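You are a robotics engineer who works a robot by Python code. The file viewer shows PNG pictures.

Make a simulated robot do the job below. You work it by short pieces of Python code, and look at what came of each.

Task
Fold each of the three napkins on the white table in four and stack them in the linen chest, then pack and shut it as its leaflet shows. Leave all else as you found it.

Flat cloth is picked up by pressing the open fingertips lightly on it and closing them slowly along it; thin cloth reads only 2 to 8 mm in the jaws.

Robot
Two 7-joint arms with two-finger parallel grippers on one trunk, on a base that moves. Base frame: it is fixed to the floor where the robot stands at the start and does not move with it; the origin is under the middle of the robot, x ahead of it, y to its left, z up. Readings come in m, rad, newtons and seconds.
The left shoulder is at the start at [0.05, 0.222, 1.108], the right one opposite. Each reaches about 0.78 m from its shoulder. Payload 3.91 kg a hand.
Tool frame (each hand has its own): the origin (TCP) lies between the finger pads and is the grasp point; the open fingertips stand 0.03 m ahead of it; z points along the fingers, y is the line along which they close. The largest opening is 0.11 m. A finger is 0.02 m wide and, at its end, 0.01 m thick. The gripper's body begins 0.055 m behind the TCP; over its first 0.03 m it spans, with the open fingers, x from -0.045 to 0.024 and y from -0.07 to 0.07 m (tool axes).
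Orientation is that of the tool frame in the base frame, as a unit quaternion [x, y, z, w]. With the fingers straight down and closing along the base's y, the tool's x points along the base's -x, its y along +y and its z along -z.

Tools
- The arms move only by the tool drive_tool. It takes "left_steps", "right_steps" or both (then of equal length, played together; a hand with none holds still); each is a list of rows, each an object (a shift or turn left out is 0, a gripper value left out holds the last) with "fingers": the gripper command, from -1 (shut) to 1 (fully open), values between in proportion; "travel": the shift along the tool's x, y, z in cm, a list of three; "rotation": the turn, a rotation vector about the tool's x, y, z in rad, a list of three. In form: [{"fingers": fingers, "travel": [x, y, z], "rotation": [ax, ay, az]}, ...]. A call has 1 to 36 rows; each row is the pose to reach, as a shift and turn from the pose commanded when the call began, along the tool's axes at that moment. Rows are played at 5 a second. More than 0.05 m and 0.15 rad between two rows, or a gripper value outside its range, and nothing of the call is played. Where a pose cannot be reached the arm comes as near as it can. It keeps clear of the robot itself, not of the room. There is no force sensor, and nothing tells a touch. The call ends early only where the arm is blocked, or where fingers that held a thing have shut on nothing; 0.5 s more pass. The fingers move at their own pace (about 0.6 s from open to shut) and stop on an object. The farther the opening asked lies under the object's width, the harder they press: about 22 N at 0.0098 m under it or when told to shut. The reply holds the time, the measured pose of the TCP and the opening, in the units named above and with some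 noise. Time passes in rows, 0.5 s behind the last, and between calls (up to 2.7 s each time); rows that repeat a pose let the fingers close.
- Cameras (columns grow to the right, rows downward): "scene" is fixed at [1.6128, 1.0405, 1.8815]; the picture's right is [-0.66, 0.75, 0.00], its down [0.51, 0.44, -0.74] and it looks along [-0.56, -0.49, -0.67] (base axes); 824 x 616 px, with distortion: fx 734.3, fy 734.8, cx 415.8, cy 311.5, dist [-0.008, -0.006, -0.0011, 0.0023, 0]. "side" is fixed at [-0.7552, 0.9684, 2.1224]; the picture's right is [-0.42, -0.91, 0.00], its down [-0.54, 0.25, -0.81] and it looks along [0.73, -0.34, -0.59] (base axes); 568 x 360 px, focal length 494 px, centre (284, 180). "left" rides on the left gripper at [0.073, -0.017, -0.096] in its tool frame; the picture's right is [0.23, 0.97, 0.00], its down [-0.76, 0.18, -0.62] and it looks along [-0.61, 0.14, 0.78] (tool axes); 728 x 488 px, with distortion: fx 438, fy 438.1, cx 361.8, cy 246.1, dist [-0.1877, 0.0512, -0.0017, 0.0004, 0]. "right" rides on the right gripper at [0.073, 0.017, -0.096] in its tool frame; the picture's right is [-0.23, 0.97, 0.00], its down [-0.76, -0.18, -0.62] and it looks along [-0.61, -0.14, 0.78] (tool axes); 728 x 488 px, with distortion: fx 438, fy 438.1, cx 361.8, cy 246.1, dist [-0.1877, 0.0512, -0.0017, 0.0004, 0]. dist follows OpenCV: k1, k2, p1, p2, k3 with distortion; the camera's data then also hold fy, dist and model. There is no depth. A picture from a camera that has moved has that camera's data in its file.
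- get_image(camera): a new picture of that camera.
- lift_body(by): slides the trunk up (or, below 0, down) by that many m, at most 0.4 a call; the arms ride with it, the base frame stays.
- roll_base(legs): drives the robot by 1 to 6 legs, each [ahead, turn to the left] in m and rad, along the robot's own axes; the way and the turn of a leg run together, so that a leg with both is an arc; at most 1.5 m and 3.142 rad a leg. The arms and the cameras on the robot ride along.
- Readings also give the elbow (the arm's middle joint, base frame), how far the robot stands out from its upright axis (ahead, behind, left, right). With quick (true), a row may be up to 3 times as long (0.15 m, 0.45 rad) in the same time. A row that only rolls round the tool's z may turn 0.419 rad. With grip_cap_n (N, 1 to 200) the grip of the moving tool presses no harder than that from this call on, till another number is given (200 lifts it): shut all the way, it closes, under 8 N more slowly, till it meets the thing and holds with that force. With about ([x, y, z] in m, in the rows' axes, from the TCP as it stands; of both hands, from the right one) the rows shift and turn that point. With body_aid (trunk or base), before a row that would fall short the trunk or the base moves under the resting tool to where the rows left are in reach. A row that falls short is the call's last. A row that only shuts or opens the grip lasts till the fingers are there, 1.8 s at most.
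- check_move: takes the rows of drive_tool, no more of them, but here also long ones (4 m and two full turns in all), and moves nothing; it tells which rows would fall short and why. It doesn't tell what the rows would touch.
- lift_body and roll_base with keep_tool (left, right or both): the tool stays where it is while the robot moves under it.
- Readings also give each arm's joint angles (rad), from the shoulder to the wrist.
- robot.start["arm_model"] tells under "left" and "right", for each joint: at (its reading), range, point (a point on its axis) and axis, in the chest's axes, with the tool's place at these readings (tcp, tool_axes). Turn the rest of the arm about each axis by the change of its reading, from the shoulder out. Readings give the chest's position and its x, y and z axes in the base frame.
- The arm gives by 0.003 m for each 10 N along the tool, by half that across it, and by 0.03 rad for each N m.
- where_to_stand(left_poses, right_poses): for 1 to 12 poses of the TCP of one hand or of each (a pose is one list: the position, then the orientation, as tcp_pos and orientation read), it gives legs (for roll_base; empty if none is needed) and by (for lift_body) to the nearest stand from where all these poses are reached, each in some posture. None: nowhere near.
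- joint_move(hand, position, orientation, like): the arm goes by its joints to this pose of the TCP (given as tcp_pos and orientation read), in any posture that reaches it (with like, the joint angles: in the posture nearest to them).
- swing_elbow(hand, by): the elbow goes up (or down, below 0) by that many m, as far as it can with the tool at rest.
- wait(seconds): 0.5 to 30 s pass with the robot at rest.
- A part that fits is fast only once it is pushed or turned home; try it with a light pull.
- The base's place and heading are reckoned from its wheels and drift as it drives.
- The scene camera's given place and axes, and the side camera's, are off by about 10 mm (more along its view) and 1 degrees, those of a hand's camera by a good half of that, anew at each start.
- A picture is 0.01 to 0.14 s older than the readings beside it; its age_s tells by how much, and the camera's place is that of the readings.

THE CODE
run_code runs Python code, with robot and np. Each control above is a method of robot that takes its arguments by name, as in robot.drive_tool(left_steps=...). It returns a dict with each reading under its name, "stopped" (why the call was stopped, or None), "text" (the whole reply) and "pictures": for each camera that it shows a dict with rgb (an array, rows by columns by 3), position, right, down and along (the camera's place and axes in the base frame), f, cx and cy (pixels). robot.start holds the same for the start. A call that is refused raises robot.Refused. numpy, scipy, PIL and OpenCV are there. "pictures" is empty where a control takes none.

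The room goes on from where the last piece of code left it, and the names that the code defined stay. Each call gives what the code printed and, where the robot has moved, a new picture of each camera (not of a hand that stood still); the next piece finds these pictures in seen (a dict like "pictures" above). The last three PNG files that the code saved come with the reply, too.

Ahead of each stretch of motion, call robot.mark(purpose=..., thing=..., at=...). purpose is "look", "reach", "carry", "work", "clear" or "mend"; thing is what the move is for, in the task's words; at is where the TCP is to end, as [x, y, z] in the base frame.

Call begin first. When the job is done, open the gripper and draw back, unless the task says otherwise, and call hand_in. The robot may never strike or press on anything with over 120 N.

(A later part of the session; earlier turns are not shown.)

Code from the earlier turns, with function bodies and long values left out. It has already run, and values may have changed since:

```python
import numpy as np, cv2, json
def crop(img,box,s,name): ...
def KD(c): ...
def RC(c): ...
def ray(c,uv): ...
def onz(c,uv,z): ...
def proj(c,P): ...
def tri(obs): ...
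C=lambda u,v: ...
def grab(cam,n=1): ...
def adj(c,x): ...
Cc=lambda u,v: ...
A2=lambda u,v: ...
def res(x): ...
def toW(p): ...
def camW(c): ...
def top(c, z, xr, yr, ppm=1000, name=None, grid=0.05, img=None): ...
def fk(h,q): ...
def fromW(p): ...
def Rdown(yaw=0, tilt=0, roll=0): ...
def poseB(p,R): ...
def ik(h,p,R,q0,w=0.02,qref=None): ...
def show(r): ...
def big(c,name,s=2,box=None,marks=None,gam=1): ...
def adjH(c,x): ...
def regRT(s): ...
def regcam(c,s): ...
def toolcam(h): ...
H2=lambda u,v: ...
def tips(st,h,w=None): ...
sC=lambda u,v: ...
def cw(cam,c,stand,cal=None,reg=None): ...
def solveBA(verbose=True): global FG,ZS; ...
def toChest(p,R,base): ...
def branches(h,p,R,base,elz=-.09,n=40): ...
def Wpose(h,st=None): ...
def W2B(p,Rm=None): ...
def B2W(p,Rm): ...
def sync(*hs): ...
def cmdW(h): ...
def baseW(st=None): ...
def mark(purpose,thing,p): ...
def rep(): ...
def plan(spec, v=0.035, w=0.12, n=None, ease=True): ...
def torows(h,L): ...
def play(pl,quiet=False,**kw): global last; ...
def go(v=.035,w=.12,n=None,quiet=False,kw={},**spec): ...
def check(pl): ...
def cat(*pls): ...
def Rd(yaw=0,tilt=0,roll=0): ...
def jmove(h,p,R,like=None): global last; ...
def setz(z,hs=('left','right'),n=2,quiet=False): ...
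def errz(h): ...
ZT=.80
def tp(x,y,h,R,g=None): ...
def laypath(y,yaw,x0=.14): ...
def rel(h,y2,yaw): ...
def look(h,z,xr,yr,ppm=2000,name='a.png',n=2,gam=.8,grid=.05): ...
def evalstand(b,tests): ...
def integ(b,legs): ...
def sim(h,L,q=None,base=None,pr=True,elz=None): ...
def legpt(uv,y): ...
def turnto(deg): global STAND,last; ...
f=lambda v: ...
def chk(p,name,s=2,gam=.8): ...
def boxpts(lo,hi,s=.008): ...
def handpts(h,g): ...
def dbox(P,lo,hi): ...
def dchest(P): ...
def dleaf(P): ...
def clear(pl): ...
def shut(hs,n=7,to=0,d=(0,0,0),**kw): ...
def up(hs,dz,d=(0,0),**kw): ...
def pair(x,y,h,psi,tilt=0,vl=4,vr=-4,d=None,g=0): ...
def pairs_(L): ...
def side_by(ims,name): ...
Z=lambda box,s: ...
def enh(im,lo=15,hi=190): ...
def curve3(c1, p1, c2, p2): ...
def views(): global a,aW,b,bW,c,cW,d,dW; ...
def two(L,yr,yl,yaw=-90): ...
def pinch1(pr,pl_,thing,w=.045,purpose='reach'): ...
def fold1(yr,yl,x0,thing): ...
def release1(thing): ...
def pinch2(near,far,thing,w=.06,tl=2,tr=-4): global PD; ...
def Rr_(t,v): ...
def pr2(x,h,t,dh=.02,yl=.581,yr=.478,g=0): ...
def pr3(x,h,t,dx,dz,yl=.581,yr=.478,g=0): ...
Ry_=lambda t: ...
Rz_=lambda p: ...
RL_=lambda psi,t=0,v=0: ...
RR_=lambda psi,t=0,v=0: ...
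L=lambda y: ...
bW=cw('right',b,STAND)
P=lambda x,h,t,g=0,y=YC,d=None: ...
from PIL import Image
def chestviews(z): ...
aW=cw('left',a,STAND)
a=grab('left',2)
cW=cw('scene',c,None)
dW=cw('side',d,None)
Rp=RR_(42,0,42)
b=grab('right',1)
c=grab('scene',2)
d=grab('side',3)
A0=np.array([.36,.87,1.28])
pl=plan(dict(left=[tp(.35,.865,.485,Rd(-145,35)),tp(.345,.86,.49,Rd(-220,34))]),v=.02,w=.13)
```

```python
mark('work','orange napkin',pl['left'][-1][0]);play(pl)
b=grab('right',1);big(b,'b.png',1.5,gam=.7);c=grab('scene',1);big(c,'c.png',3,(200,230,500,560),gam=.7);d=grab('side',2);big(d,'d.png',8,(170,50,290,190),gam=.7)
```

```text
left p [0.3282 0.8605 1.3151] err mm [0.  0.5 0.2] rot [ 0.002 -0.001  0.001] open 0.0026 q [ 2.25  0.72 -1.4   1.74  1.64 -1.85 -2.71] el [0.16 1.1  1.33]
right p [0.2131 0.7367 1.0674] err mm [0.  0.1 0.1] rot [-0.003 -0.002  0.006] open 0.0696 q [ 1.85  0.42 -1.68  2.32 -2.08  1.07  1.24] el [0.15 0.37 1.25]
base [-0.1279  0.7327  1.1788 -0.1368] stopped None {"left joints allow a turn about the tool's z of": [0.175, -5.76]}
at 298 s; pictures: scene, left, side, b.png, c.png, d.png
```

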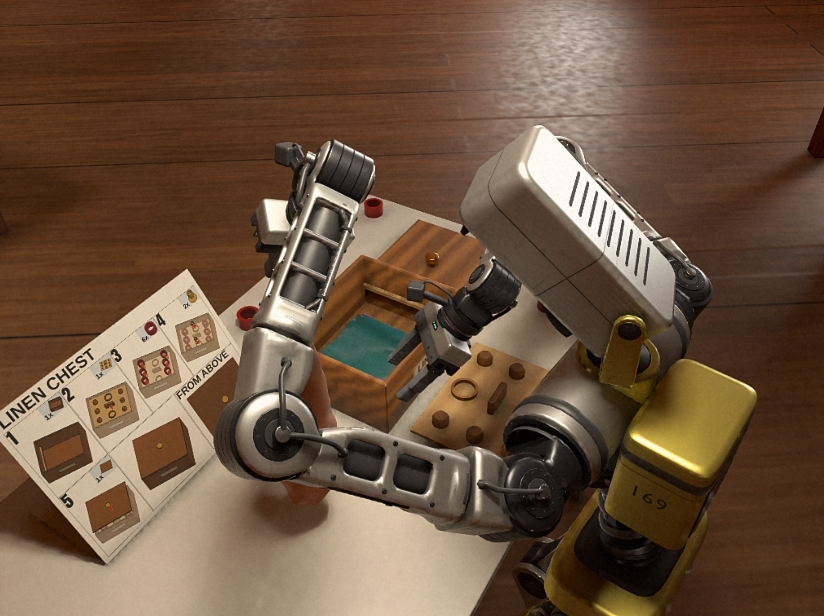

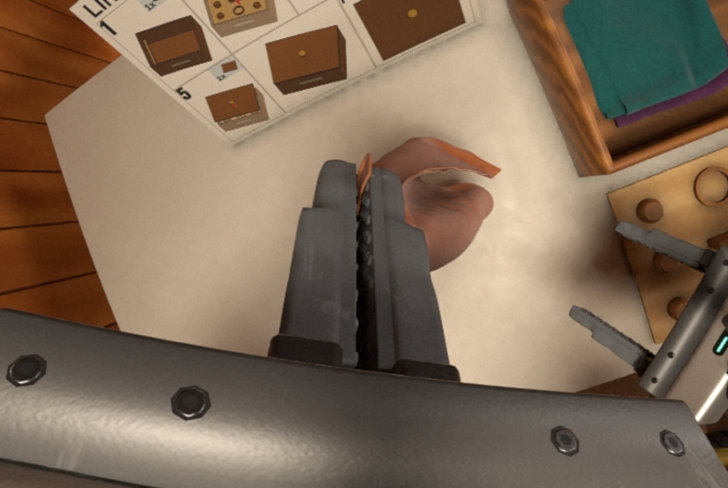

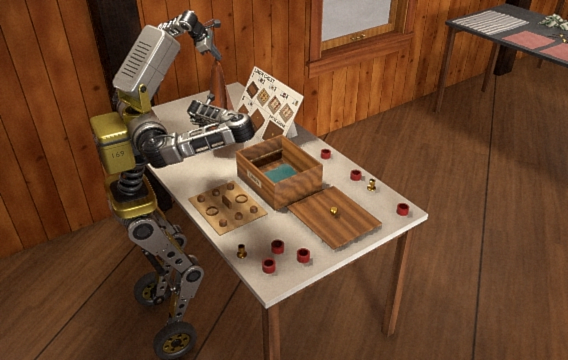

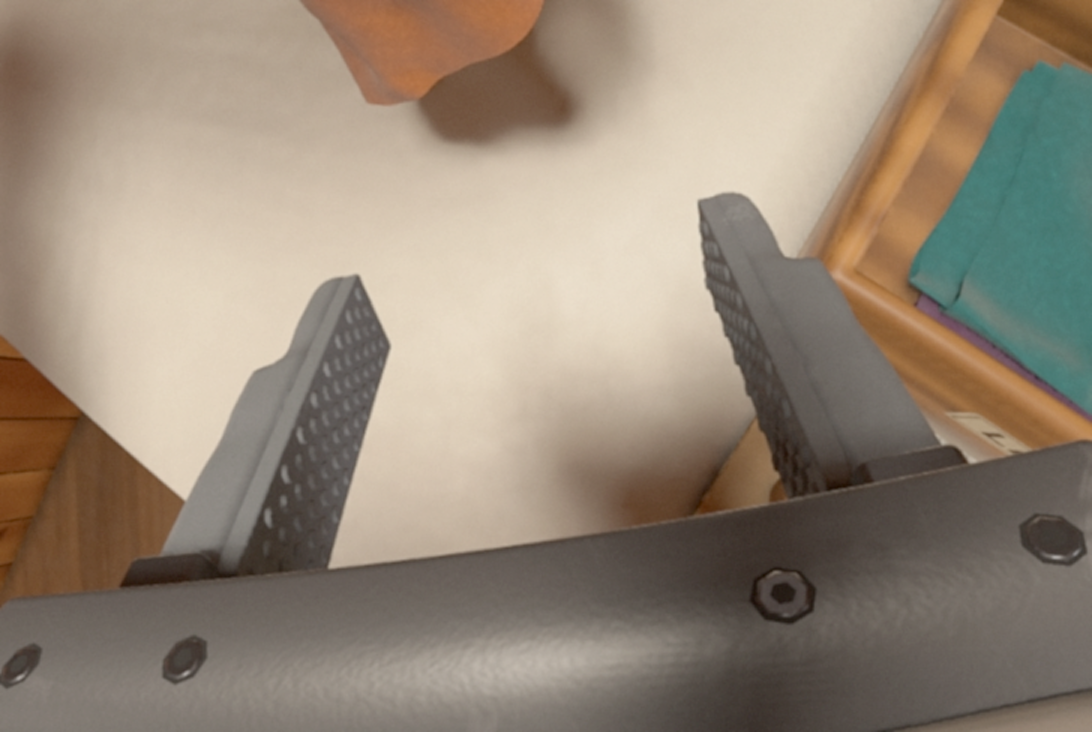

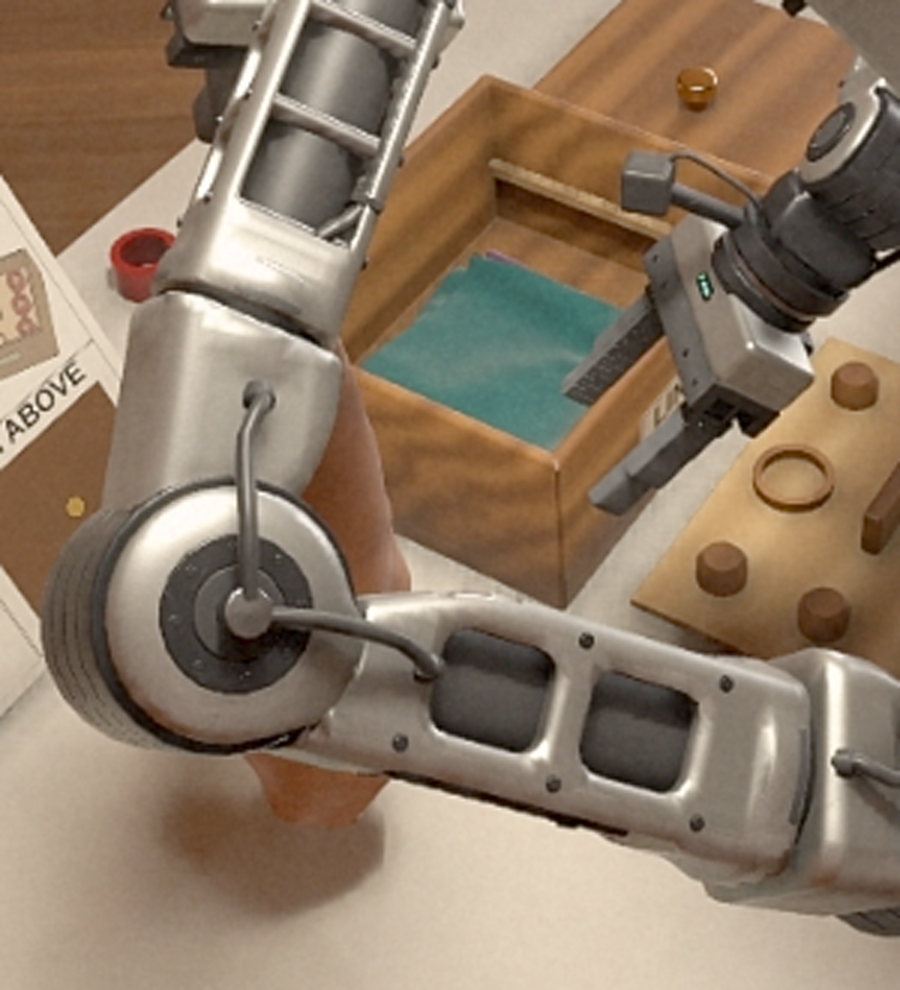

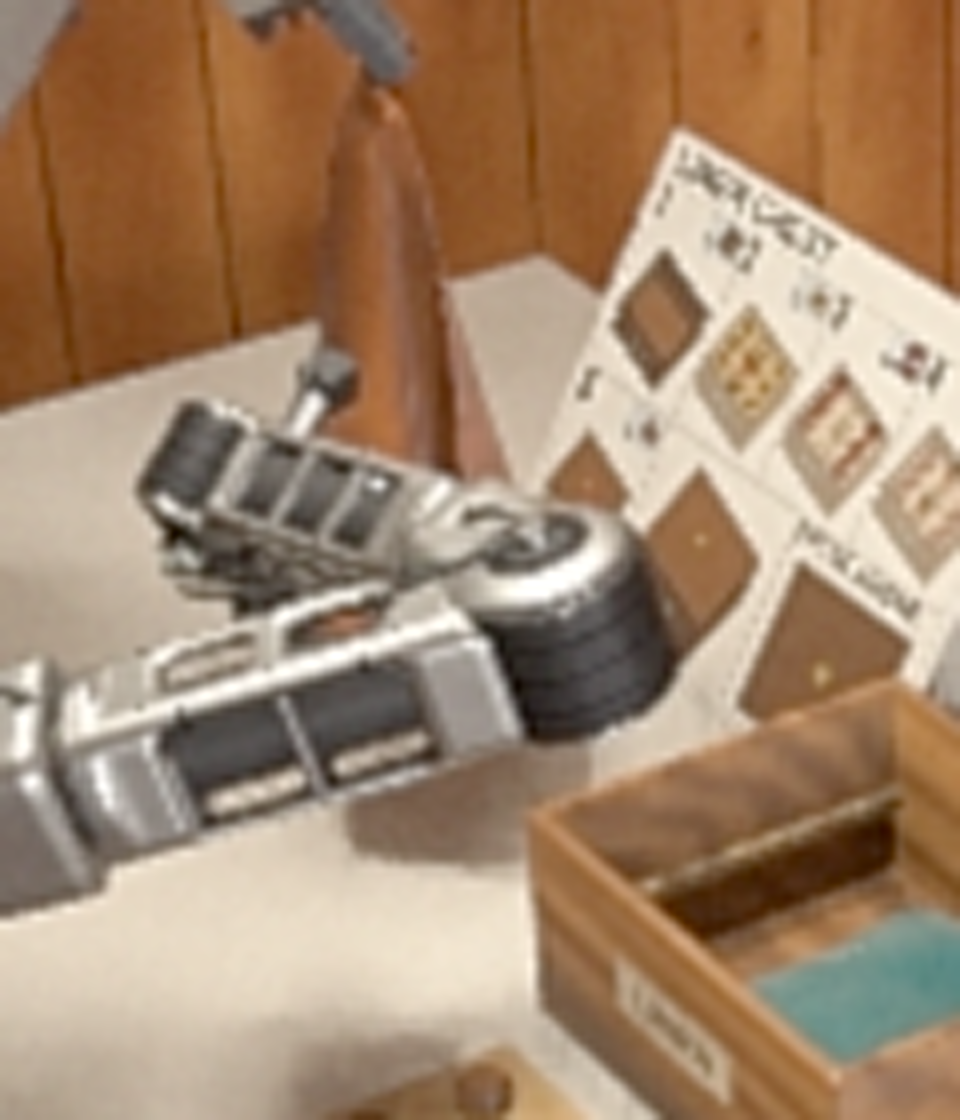

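```python
views();big(a,'a.png',6,(350,110,530,290),gam=.7);big(b,'b.png',3,(160,0,490,140),gam=.7)
top(aW,.97,(.2,.5),(.68,1.0),2800,'c.png',.025,img=(255*(a['rgb']/255.)**.7).astype(np.uint8))
A0=np.array([.345,.86,1.29])
for z in(.94,.96,.98,1.0):
    p=onz(aW,np.array([[500,172]]),z)[0];print(p,round(np.linalg.norm(p-A0),3),proj(cW,p),proj(bW,p),proj(dW,p))
```

```text
[0.3369 0.7944 0.94  ] 0.356 [327.643 414.382] [417.9787  23.3961] [231.7374 135.8521]
[0.3367 0.7957 0.96  ] 0.336 [326.3218 407.1519] [414.4113   3.2759] [231.2542 131.9697]
[0.3364 0.7971 0.98  ] 0.316 [324.9699 399.7504] [410.2033 -19.9798] [230.7663 128.0486]
[0.3361 0.7985 1.    ] 0.297 [323.5861 392.1714] [405.19  -47.122] [230.2735 124.0883]
at 298 s; pictures: a.png, b.png, c.png
```

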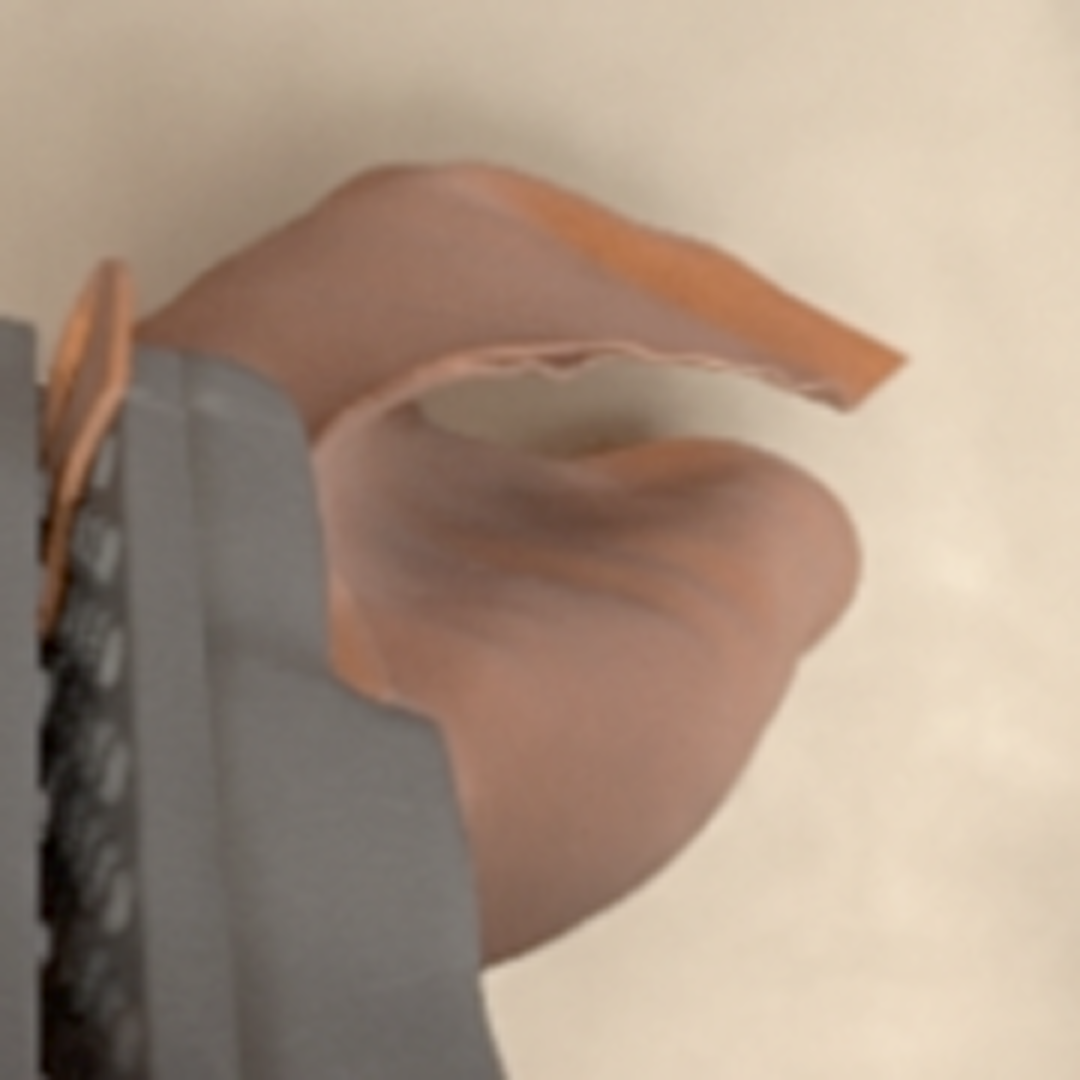

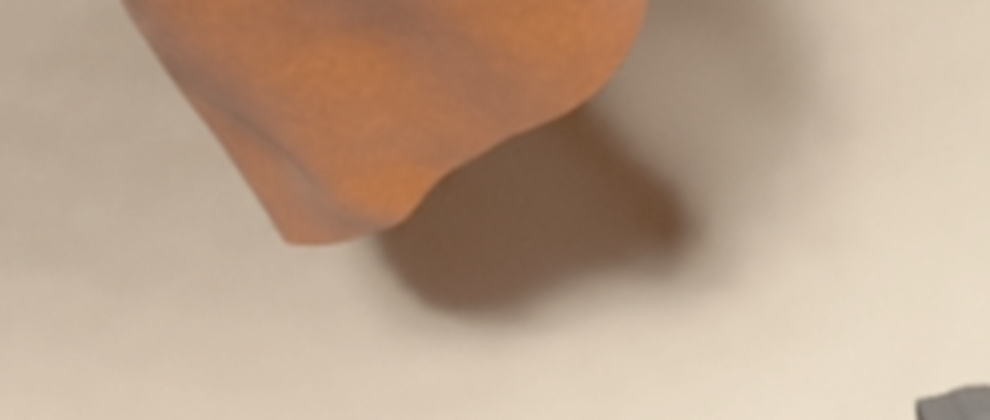

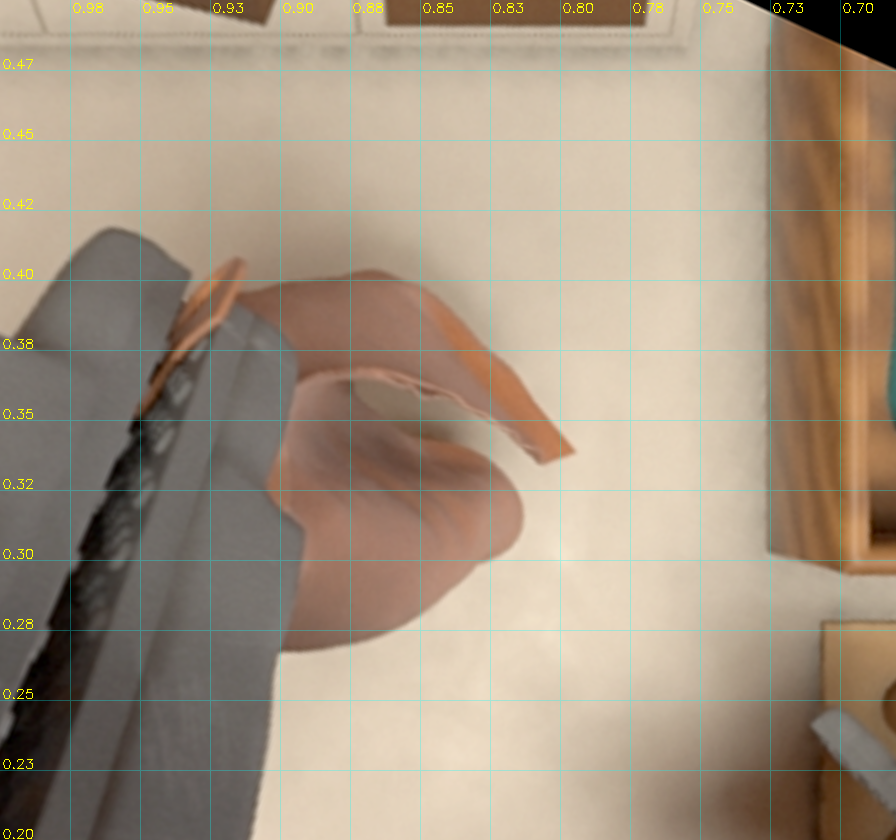

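```python
K=np.array([.336,.797,.975]);u_=np.array([np.cos(np.radians(42)),np.sin(np.radians(42)),0]);n_=np.array([-u_[1],u_[0],0])
Rp=RR_(42,0,45)
def tipK(u,n,dz,g,K=None):
    p=K+u*u_+n*n_+[0,0,dz];return tp(p[0],p[1],p[2]-ZT,Rp,g)
pl=plan(dict(right=[tipK(-.022,-.007,.035,.04,K)]),v=.025);check(pl);clear(pl)
mark('reach','orange napkin',tipK(.024,-.007,.002,.04,K)[0]);play(pl)
views();big(a,'a.png',5,(400,110,620,290),gam=.7);big(b,'b.png',2,(160,0,620,300),gam=.7)
```

```text
6 every row is in reach
{'hh': (0.1331, 1), 'ch': (0.0969, 5), 'leaf': (0.274, 5), 'zmin': (1.0029, 5)}
left p [0.3282 0.8604 1.3152] err mm [-0.   0.4  0.3] rot [ 0.    -0.001  0.002] open 0.0026 q [ 2.25  0.72 -1.4   1.74  1.64 -1.85 -2.7 ] el [0.16 1.1  1.33]
right p [0.309  0.7628 1.0311] err mm [ 0.4 -0.1 -0.1] rot [0.001 0.004 0.003] open 0.0396 q [ 1.72  0.32 -1.76  1.96 -2.17  0.88  1.06] el [0.17 0.39 1.22]
base [-0.1279  0.7326  1.1793 -0.1368] stopped None {"right joints allow a turn about the tool's z of": [2.967, -5.411]}
at 300 s; pictures: scene, right, side, a.png, b.png
```

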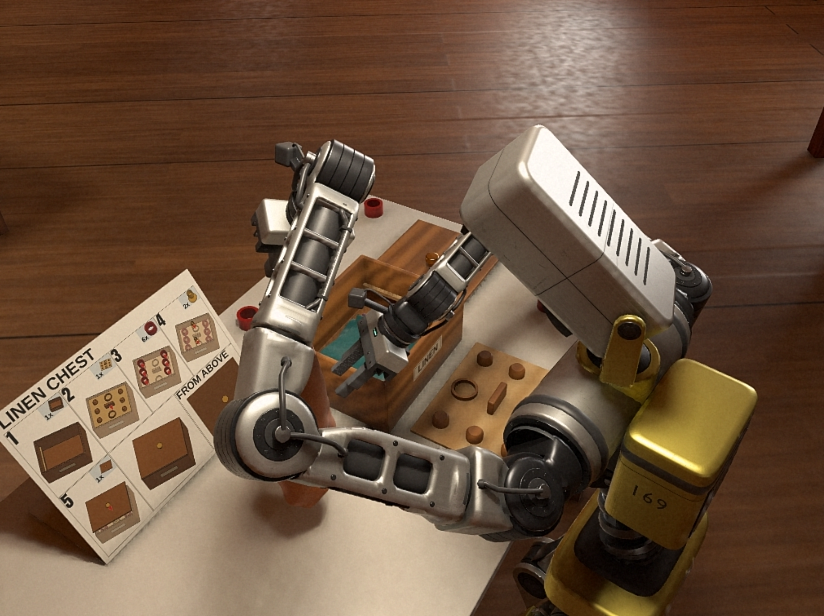

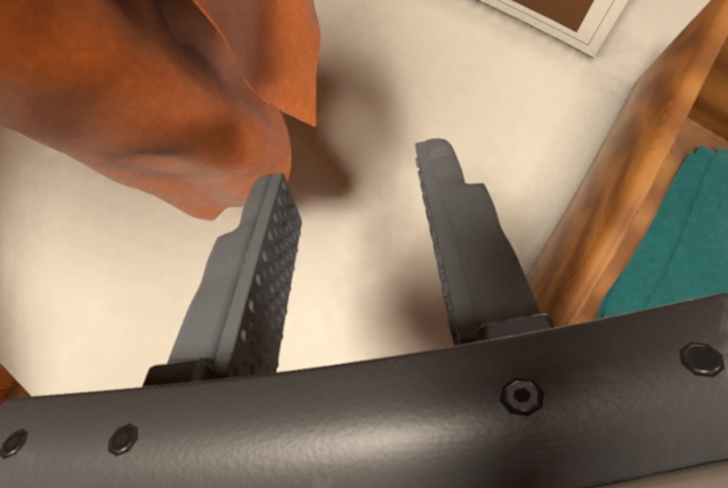

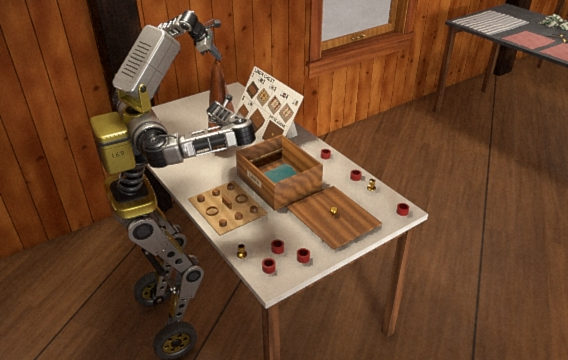

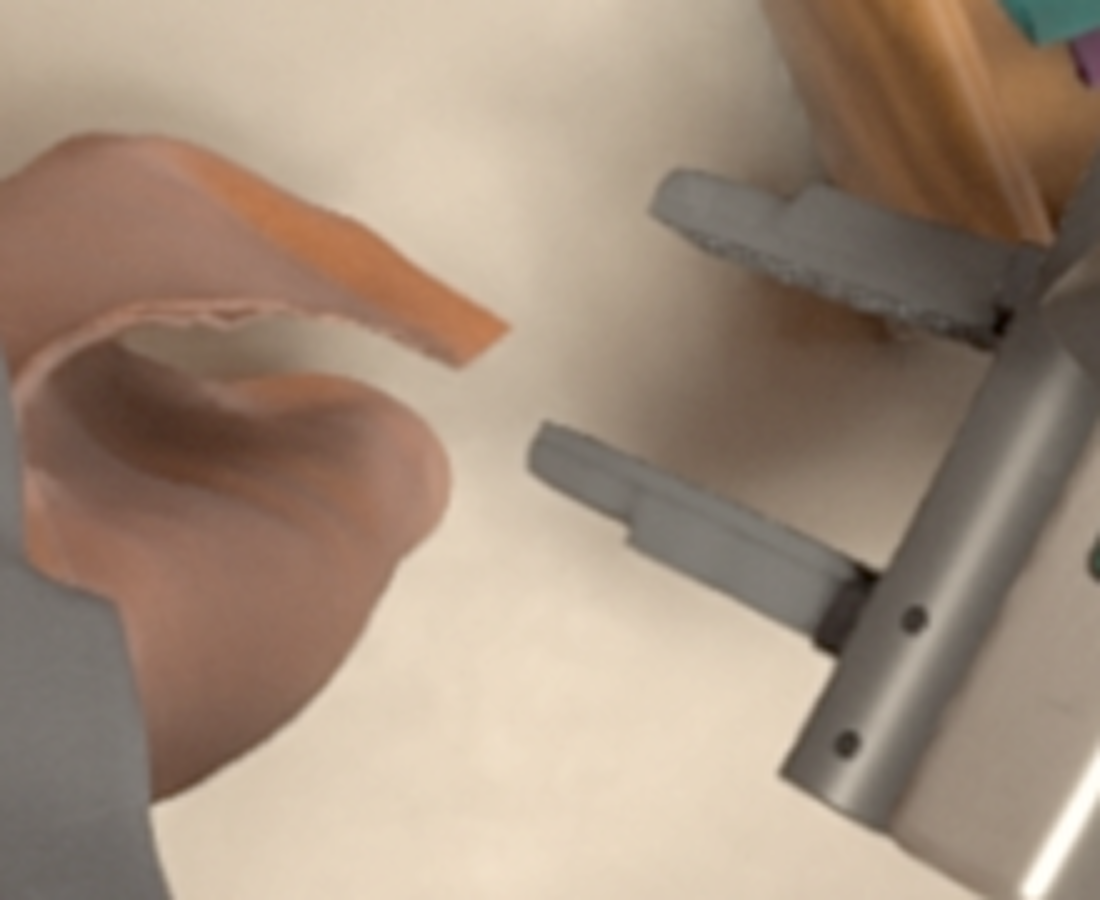

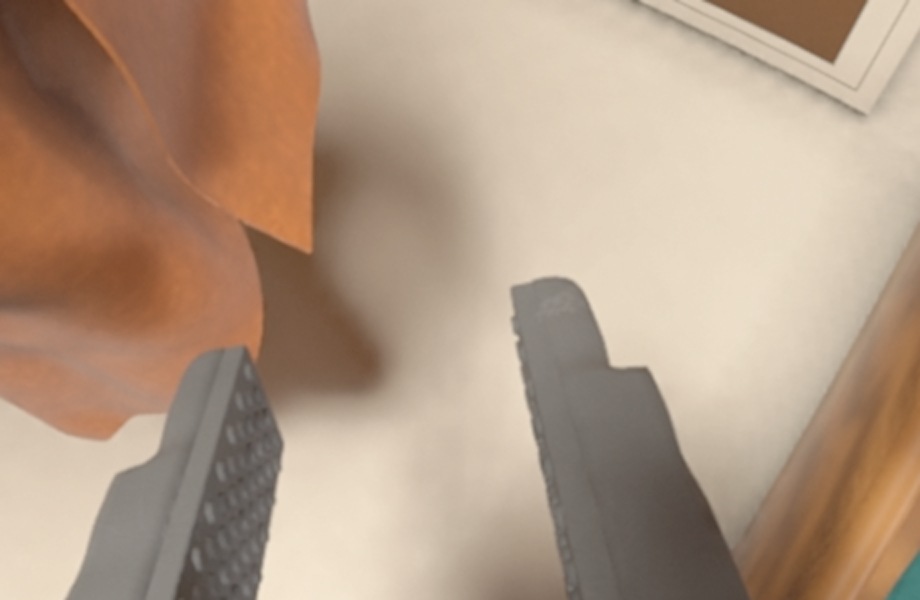

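```python
Kt,e=tri([(aW,np.array([400+511/5,110+328/5])),(bW,np.array([160+311/2,252/2]))]);print(Kt,e)
# edge points seen by the right camera: where they meet the left picture
for uv in[(160+240/2,220/2),(160+180/2,172/2),(160+130/2,85/2)]:
    for z in(.98,.99,1.0,1.02,1.04):
        p=onz(bW,np.array([uv]),z)[0];print(np.round(uv),np.round(p,3),'u,n',round((p-Kt)@u_,3),round((p-Kt)@n_,3),np.round((proj(aW,p)-[400,110])*5))
pr,Rr=Wpose('right')
for s in(1,-1):
    f=pr+Rr@[.01,s*.02,.03];print('finger',np.round(f,3),np.round((proj(aW,f)-[400,110])*5),np.round((proj(bW,f)-[160,0])*2))
```

```text
[0.3335 0.798  1.0092] [0.0014, 0.0014]
[280. 110.] [0.339 0.828 0.98 ] u,n 0.024 0.019 [347. 357.]
[280. 110.] [0.337 0.822 0.99 ] u,n 0.019 0.016 [378. 354.]
[280. 110.] [0.335 0.817 1.   ] u,n 0.014 0.013 [409. 350.]
[280. 110.] [0.332 0.806 1.02 ] u,n 0.004 0.007 [478. 343.]
[280. 110.] [0.328 0.794 1.04 ] u,n -0.006 0.001 [555. 336.]
[250.  86.] [0.342 0.847 0.98 ] u,n 0.039 0.03 [255. 379.]
[250.  86.] [0.34 0.84 0.99] u,n 0.033 0.027 [289. 375.]
[250.  86.] [0.338 0.833 1.   ] u,n 0.027 0.023 [324. 370.]
[250.  86.] [0.334 0.819 1.02 ] u,n 0.015 0.016 [401. 361.]
[250.  86.] [0.33  0.806 1.04 ] u,n 0.003 0.008 [487. 352.]
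[225.  42.] [0.354 0.871 0.98 ] u,n 0.064 0.04 [122. 368.]
[225.  42.] [0.351 0.862 0.99 ] u,n 0.056 0.036 [161. 365.]
[225.  42.] [0.348 0.854 1.   ] u,n 0.049 0.032 [202. 361.]
[225.  42.] [0.343 0.837 1.02 ] u,n 0.033 0.023 [290. 353.]
[225.  42.] [0.337 0.821 1.04 ] u,n 0.018 0.014 [388. 344.]
finger [0.343 0.767 1.017] [656. 202.] [496. 280.]
finger [0.316 0.797 1.017] [555. 404.] [238. 336.]
at 300 s; pictures: none, as the robot has not moved
```

```python
Kt,e=tri([(aW,np.array([400+516/5,110+315/5])),(bW,np.array([160+300/2,244/2]))]);print(Kt,e)
for uv in[(160+229/2,212/2),(160+169/2,164/2),(160+119/2,77/2)]:
    for z in(1.0,1.02,1.04,1.06):
        p=onz(bW,np.array([uv]),z)[0];print(np.round(uv),np.round(p,3),'u,n',round((p-Kt)@u_,3),round((p-Kt)@n_,3),np.round((proj(aW,p)-[400,110])*5+[-5,13]))
print(pr,(pr+.03*Rr[:,2]-Kt)@u_,(pr+.03*Rr[:,2]-Kt)@n_)
```

```text
[0.334  0.7972 1.015 ] [0.0, 0.0]
[274. 106.] [0.336 0.82  1.   ] u,n 0.016 0.015 [390. 367.]
[274. 106.] [0.332 0.808 1.02 ] u,n 0.006 0.009 [460. 360.]
[274. 106.] [0.328 0.796 1.04 ] u,n -0.005 0.003 [538. 352.]
[274. 106.] [0.325 0.785 1.06 ] u,n -0.015 -0.003 [625. 343.]
[244.  82.] [0.338 0.836 1.   ] u,n 0.029 0.026 [304. 388.]
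[244.  82.] [0.334 0.822 1.02 ] u,n 0.017 0.018 [382. 378.]
[244.  82.] [0.33  0.808 1.04 ] u,n 0.004 0.011 [469. 368.]
[244.  82.] [0.326 0.794 1.06 ] u,n -0.008 0.003 [566. 357.]
[220.  38.] [0.349 0.857 1.   ] u,n 0.051 0.035 [179. 378.]
[220.  38.] [0.343 0.84  1.02 ] u,n 0.036 0.026 [269. 370.]
[220.  38.] [0.338 0.823 1.04 ] u,n 0.02 0.017 [369. 360.]
[220.  38.] [0.332 0.806 1.06 ] u,n 0.005 0.008 [481. 350.]
[0.309  0.7628 1.0311] -0.020434980191731077 -0.008695182788154437
at 300 s; pictures: none, as the robot has not moved
```

```python
K=np.array([.334,.797,1.013])
pl=plan(dict(right=[tipK(-.006,-.0035,.002,.04,K),tipK(.026,-.0035,.004,.04,K)]),v=.012);check(pl);clear(pl)
mark('reach','orange napkin',pl['right'][-1][0]);play(pl)
views();big(a,'a.png',5,(400,110,620,290),gam=.7);big(b,'b.png',2,(160,0,620,400),gam=.7)
```

```text
6 every row is in reach
{'hh': (0.1065, 5), 'ch': (0.1012, 0), 'leaf': (0.2496, 5), 'zmin': (1.0048, 0)}
left p [0.3282 0.8604 1.3152] err mm [-0.   0.4  0.3] rot [ 0.    -0.001  0.002] open 0.0026 q [ 2.25  0.72 -1.4   1.74  1.64 -1.85 -2.7 ] el [0.16 1.1  1.33]
right p [0.3399 0.7978 1.0385] err mm [-0.   0.2  0.3] rot [-0.003  0.003  0.003] open 0.0396 q [ 1.73  0.19 -1.76  1.77 -2.08  0.84  0.98] el [0.18 0.43 1.22]
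base [-0.1279  0.7326  1.1792 -0.1368] stopped None {"right joints allow a turn about the tool's z of": [2.967, -5.411]}
at 302 s; pictures: scene, right, side, a.png, b.png
```

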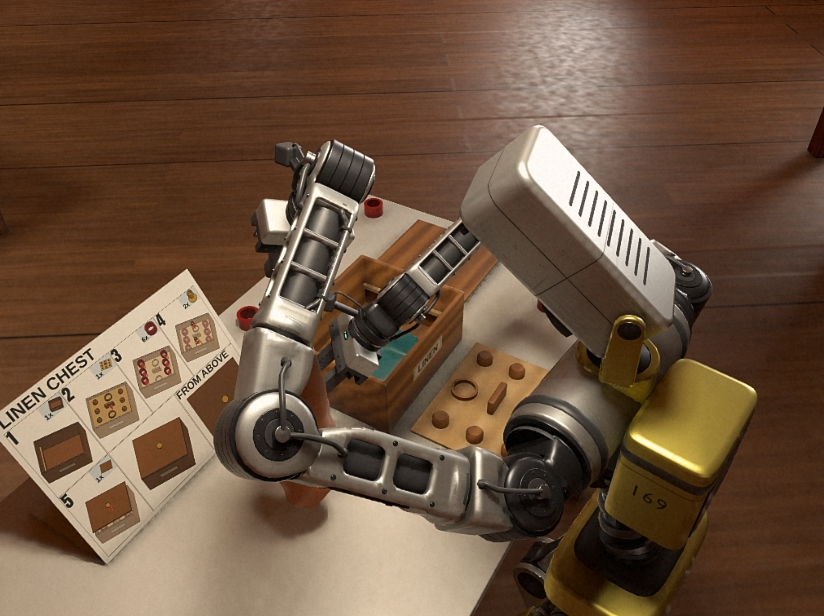

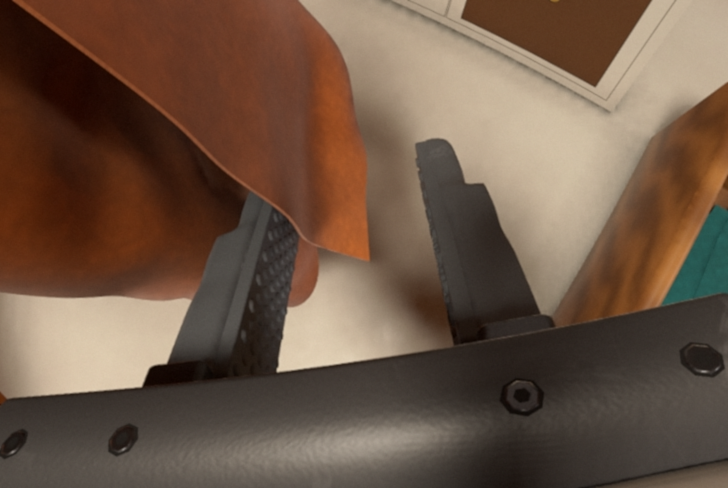

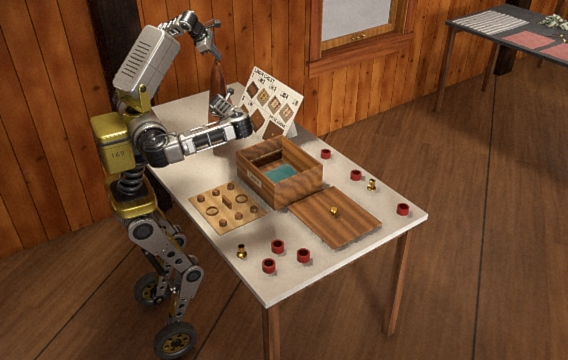

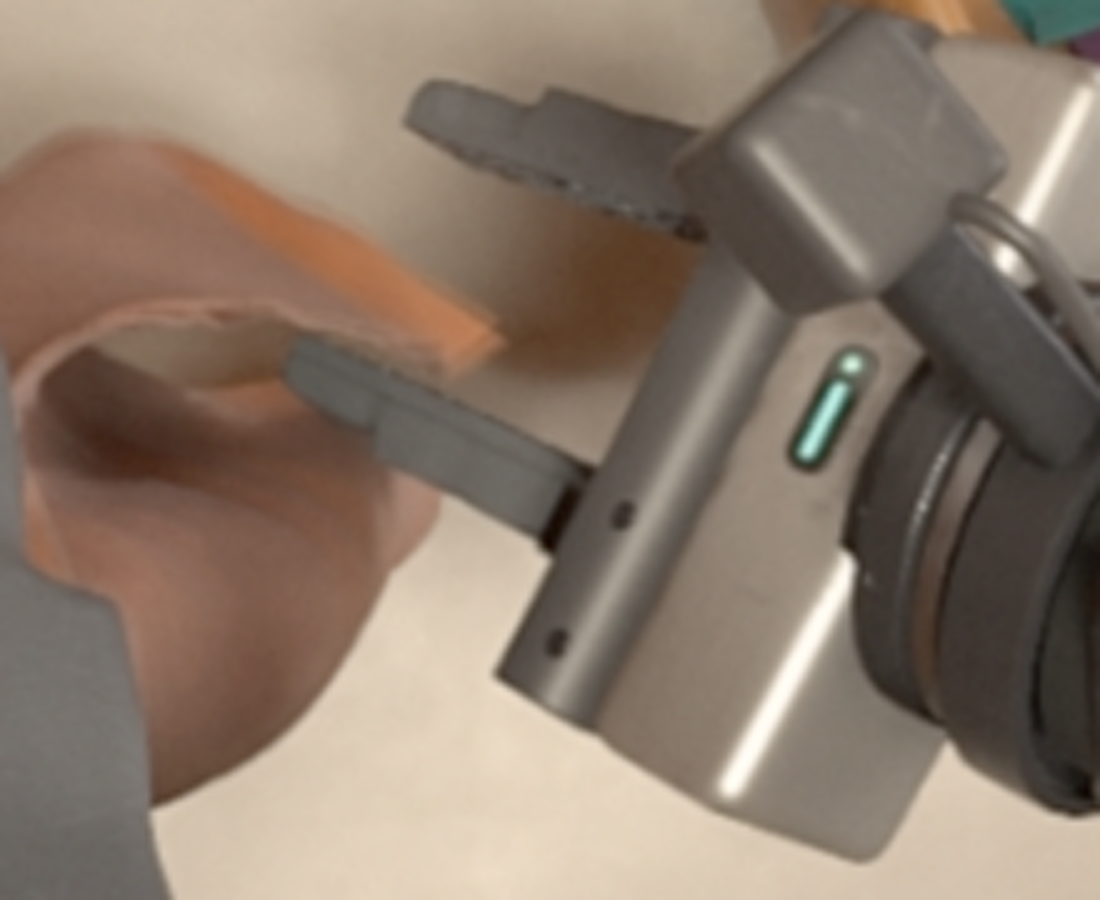

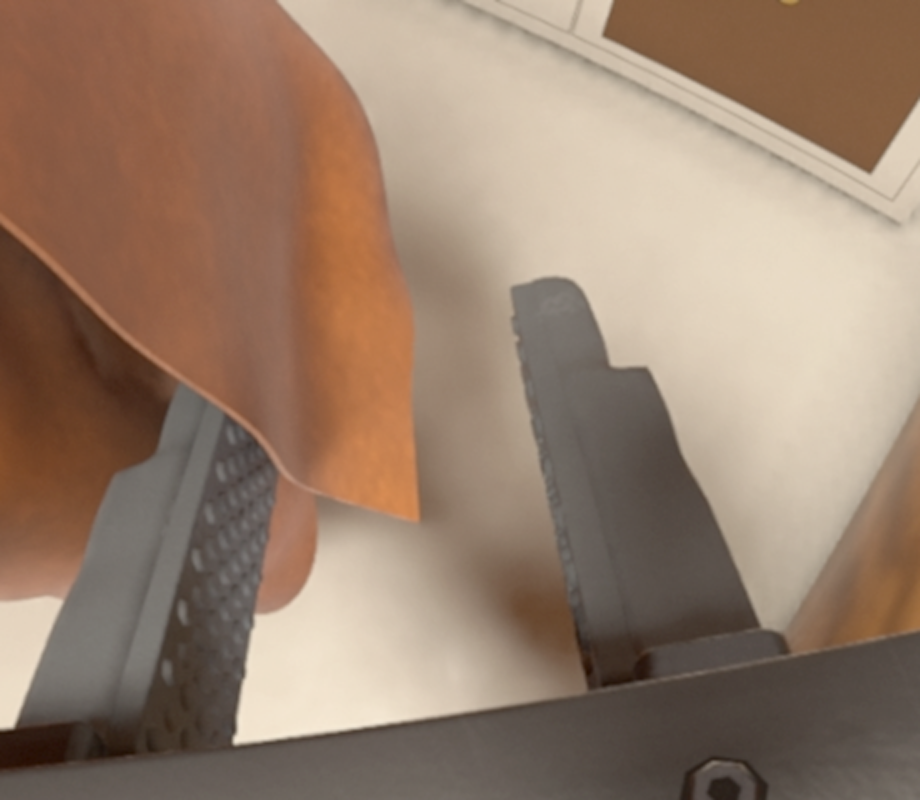

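```python
mark('work','orange napkin',cmdW('right')[0]);shut(['right'],4,d=tuple(n_*.005+[0,0,-.002]))
views();big(a,'a.png',5,(400,110,620,290),gam=.7);big(b,'b.png',2,(160,0,620,400),gam=.7)
```

```text
left p [0.3283 0.8604 1.3151] err mm [0.1 0.4 0.2] rot [-0.    -0.002  0.003] open 0.0026 q [ 2.25  0.72 -1.4   1.74  1.64 -1.85 -2.7 ] el [0.16 1.1  1.33]
right p [0.3365 0.8013 1.0359] err mm [-0.  -0.  -0.3] rot [-0.001  0.     0.002] open 0.0022 q [ 1.72  0.18 -1.76  1.77 -2.1   0.85  1.  ] el [0.18 0.43 1.22]
base [-0.1279  0.7326  1.1792 -0.1368] stopped None {"right joints allow a turn about the tool's z of": [2.967, -5.411]}
at 304 s; pictures: scene, right, side, a.png, b.png
```

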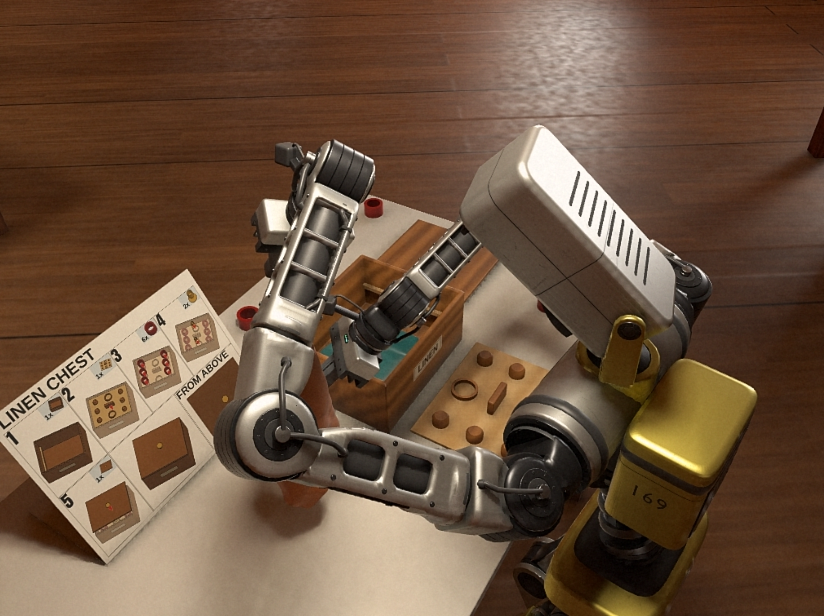

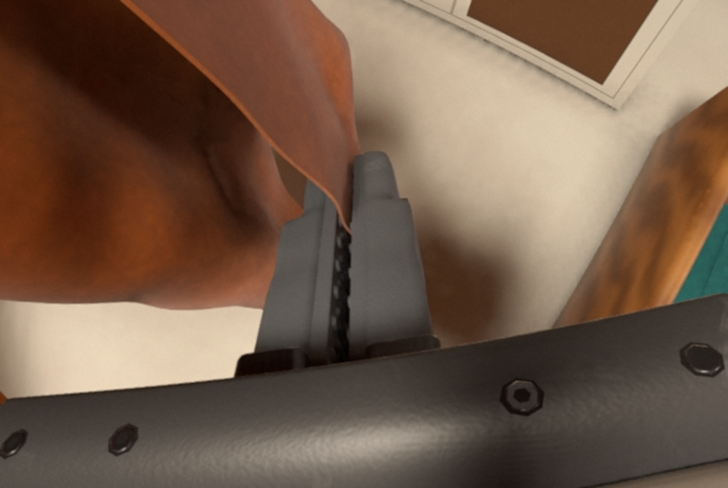

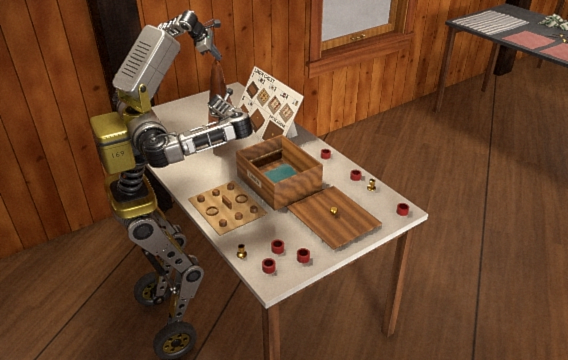

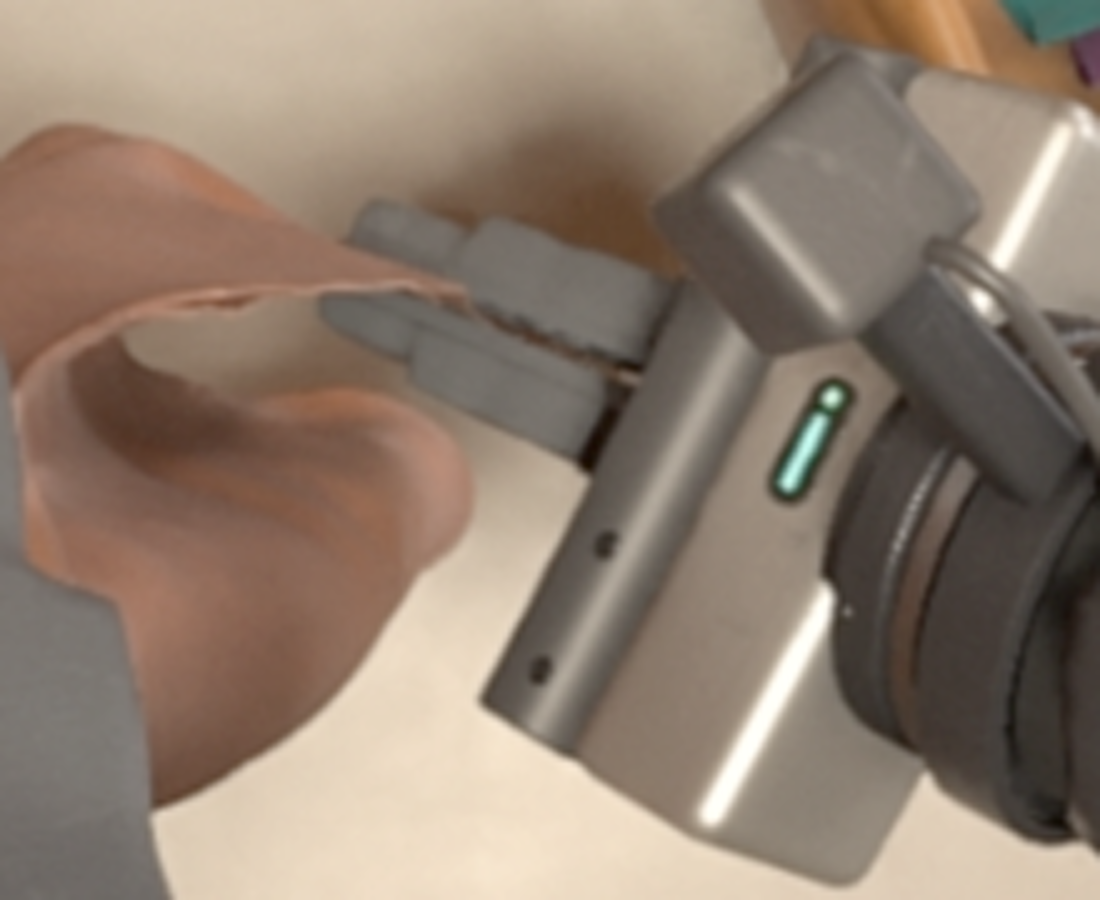

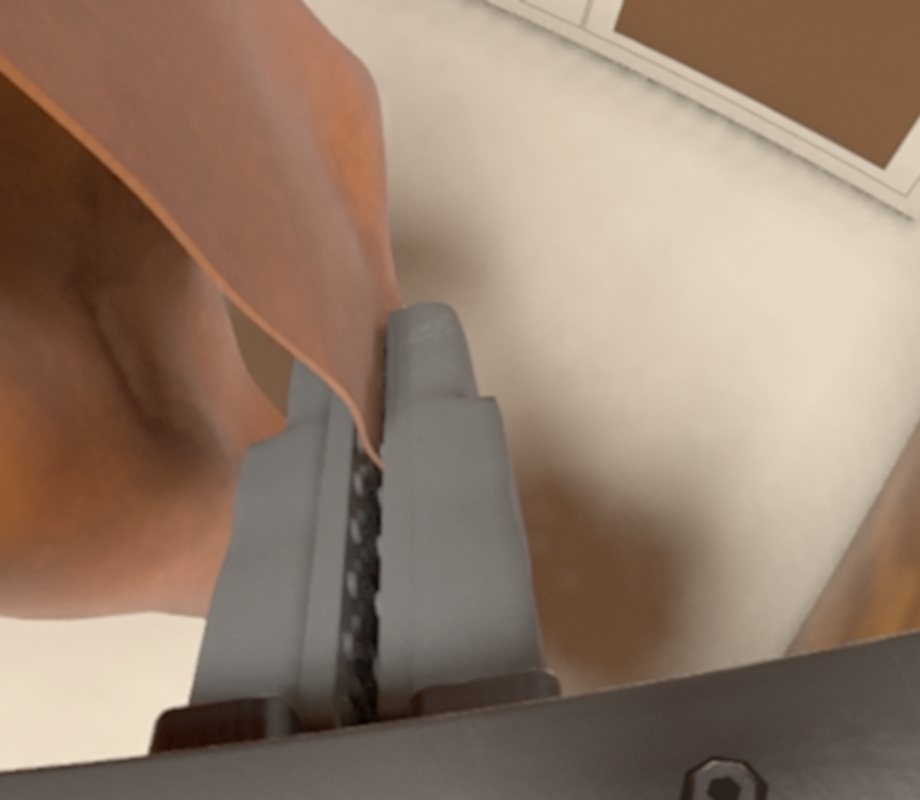

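```python
yr,yl=.742,1.032
spec=dict(right=[tp(.35,.775,.27,RR_(60,0,30),0),tp(.36,.748,.335,RR_(80,0,10)),tp(.385,yr,.375,Rd(-90,12))],
          left=[tp(.35,.93,.48,Rd(-175,33),0),tp(.365,1.0,.43,Rd(-130,24)),tp(.385,yl,.375,Rd(-90,12))])
pl=plan(spec,v=.025,w=.13);check(pl);clear(pl)
tips=lambda r_:r_[0]+.03*r_[1][:,2]
print([round(np.linalg.norm(tips(l)-tips(r_)),3) for l,r_ in zip(pl['left'],pl['right'])])
lay=two([(.415,.362,14),(.40,.332,12),(.34,.268,4),(.24,.165,-8),(.135,.065,-20),(.08,.022,-28)],yr,yl)
check(plan({h:spec[h]+lay[h] for h in spec},v=.048,w=.146))
```

```text
19 every row is in reach
{'hh': (0.1001, 11), 'ch': (0.1176, 0), 'leaf': (0.2657, 0), 'zmin': (1.0122, 0)}
[np.float64(0.276), np.float64(0.272), np.float64(0.268), np.float64(0.265), np.float64(0.263), np.float64(0.261), np.float64(0.261), np.float64(0.26), np.float64(0.261), np.float64(0.262), np.float64(0.264), np.float64(0.267), np.float64(0.27), np.float64(0.273), np.float64(0.276), np.float64(0.28), np.float64(0.284), np.float64(0.288), np.float64(0.29)]
28 every row is in reach
at 304 s; pictures: scene, side
```

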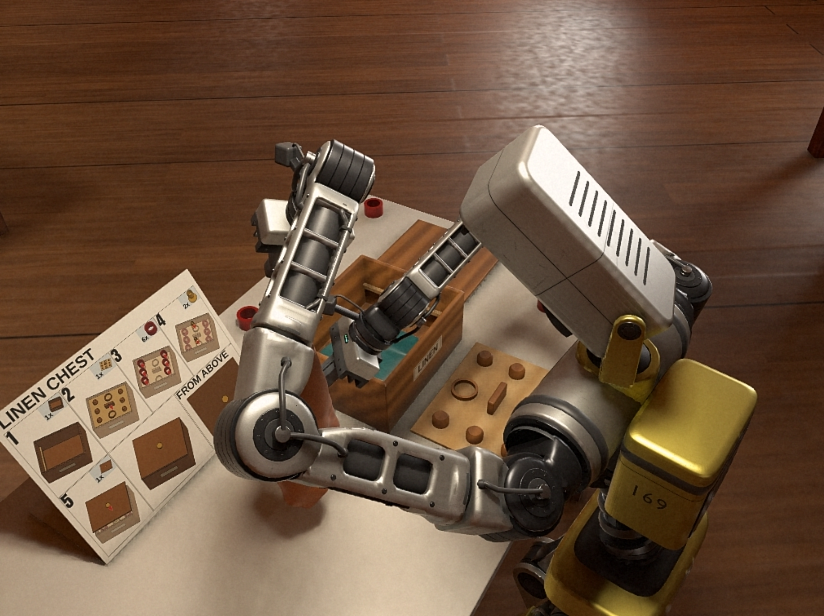

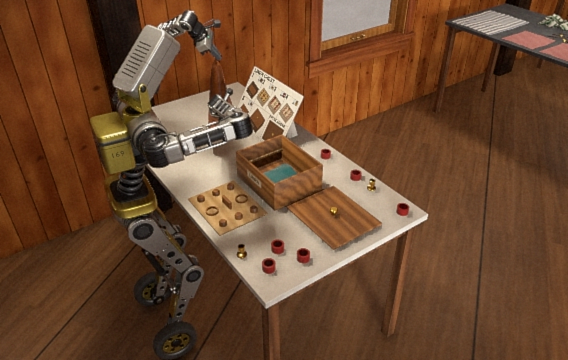

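```python
mark('work','orange napkin',pl['right'][-1][0]);play(pl)
views();big(c,'c.png',3,(150,230,450,560),gam=.7);big(d,'d.png',8,(170,50,290,190),gam=.7);side_by if 0 else None
Image.fromarray(np.hstack([a['rgb'],b['rgb']])).save('a.png')
```

```text
left p [0.3783 1.0321 1.2039] err mm [-0.5  0.1 -0.4] rot [ 0.    -0.     0.004] open 0.0026 q [ 2.15  1.06 -1.66  1.53  1.72 -1.82 -0.96] el [0.12 1.18 1.27]
right p [0.3782 0.7427 1.2045] err mm [-0.5  0.7  0.2] rot [-0.003  0.     0.002] open 0.0022 q [ 2.07 -0.14 -1.62  0.87 -1.28  1.67 -0.68] el [0.16 0.53 1.32]
base [-0.1279  0.7328  1.179  -0.1368] stopped None {"left joints allow a turn about the tool's z of": [1.92, -4.014], "right joints allow a turn about the tool's z of": [3.84, -2.269]}
at 308 s; pictures: scene, right, left, side, c.png, d.png, a.png
```

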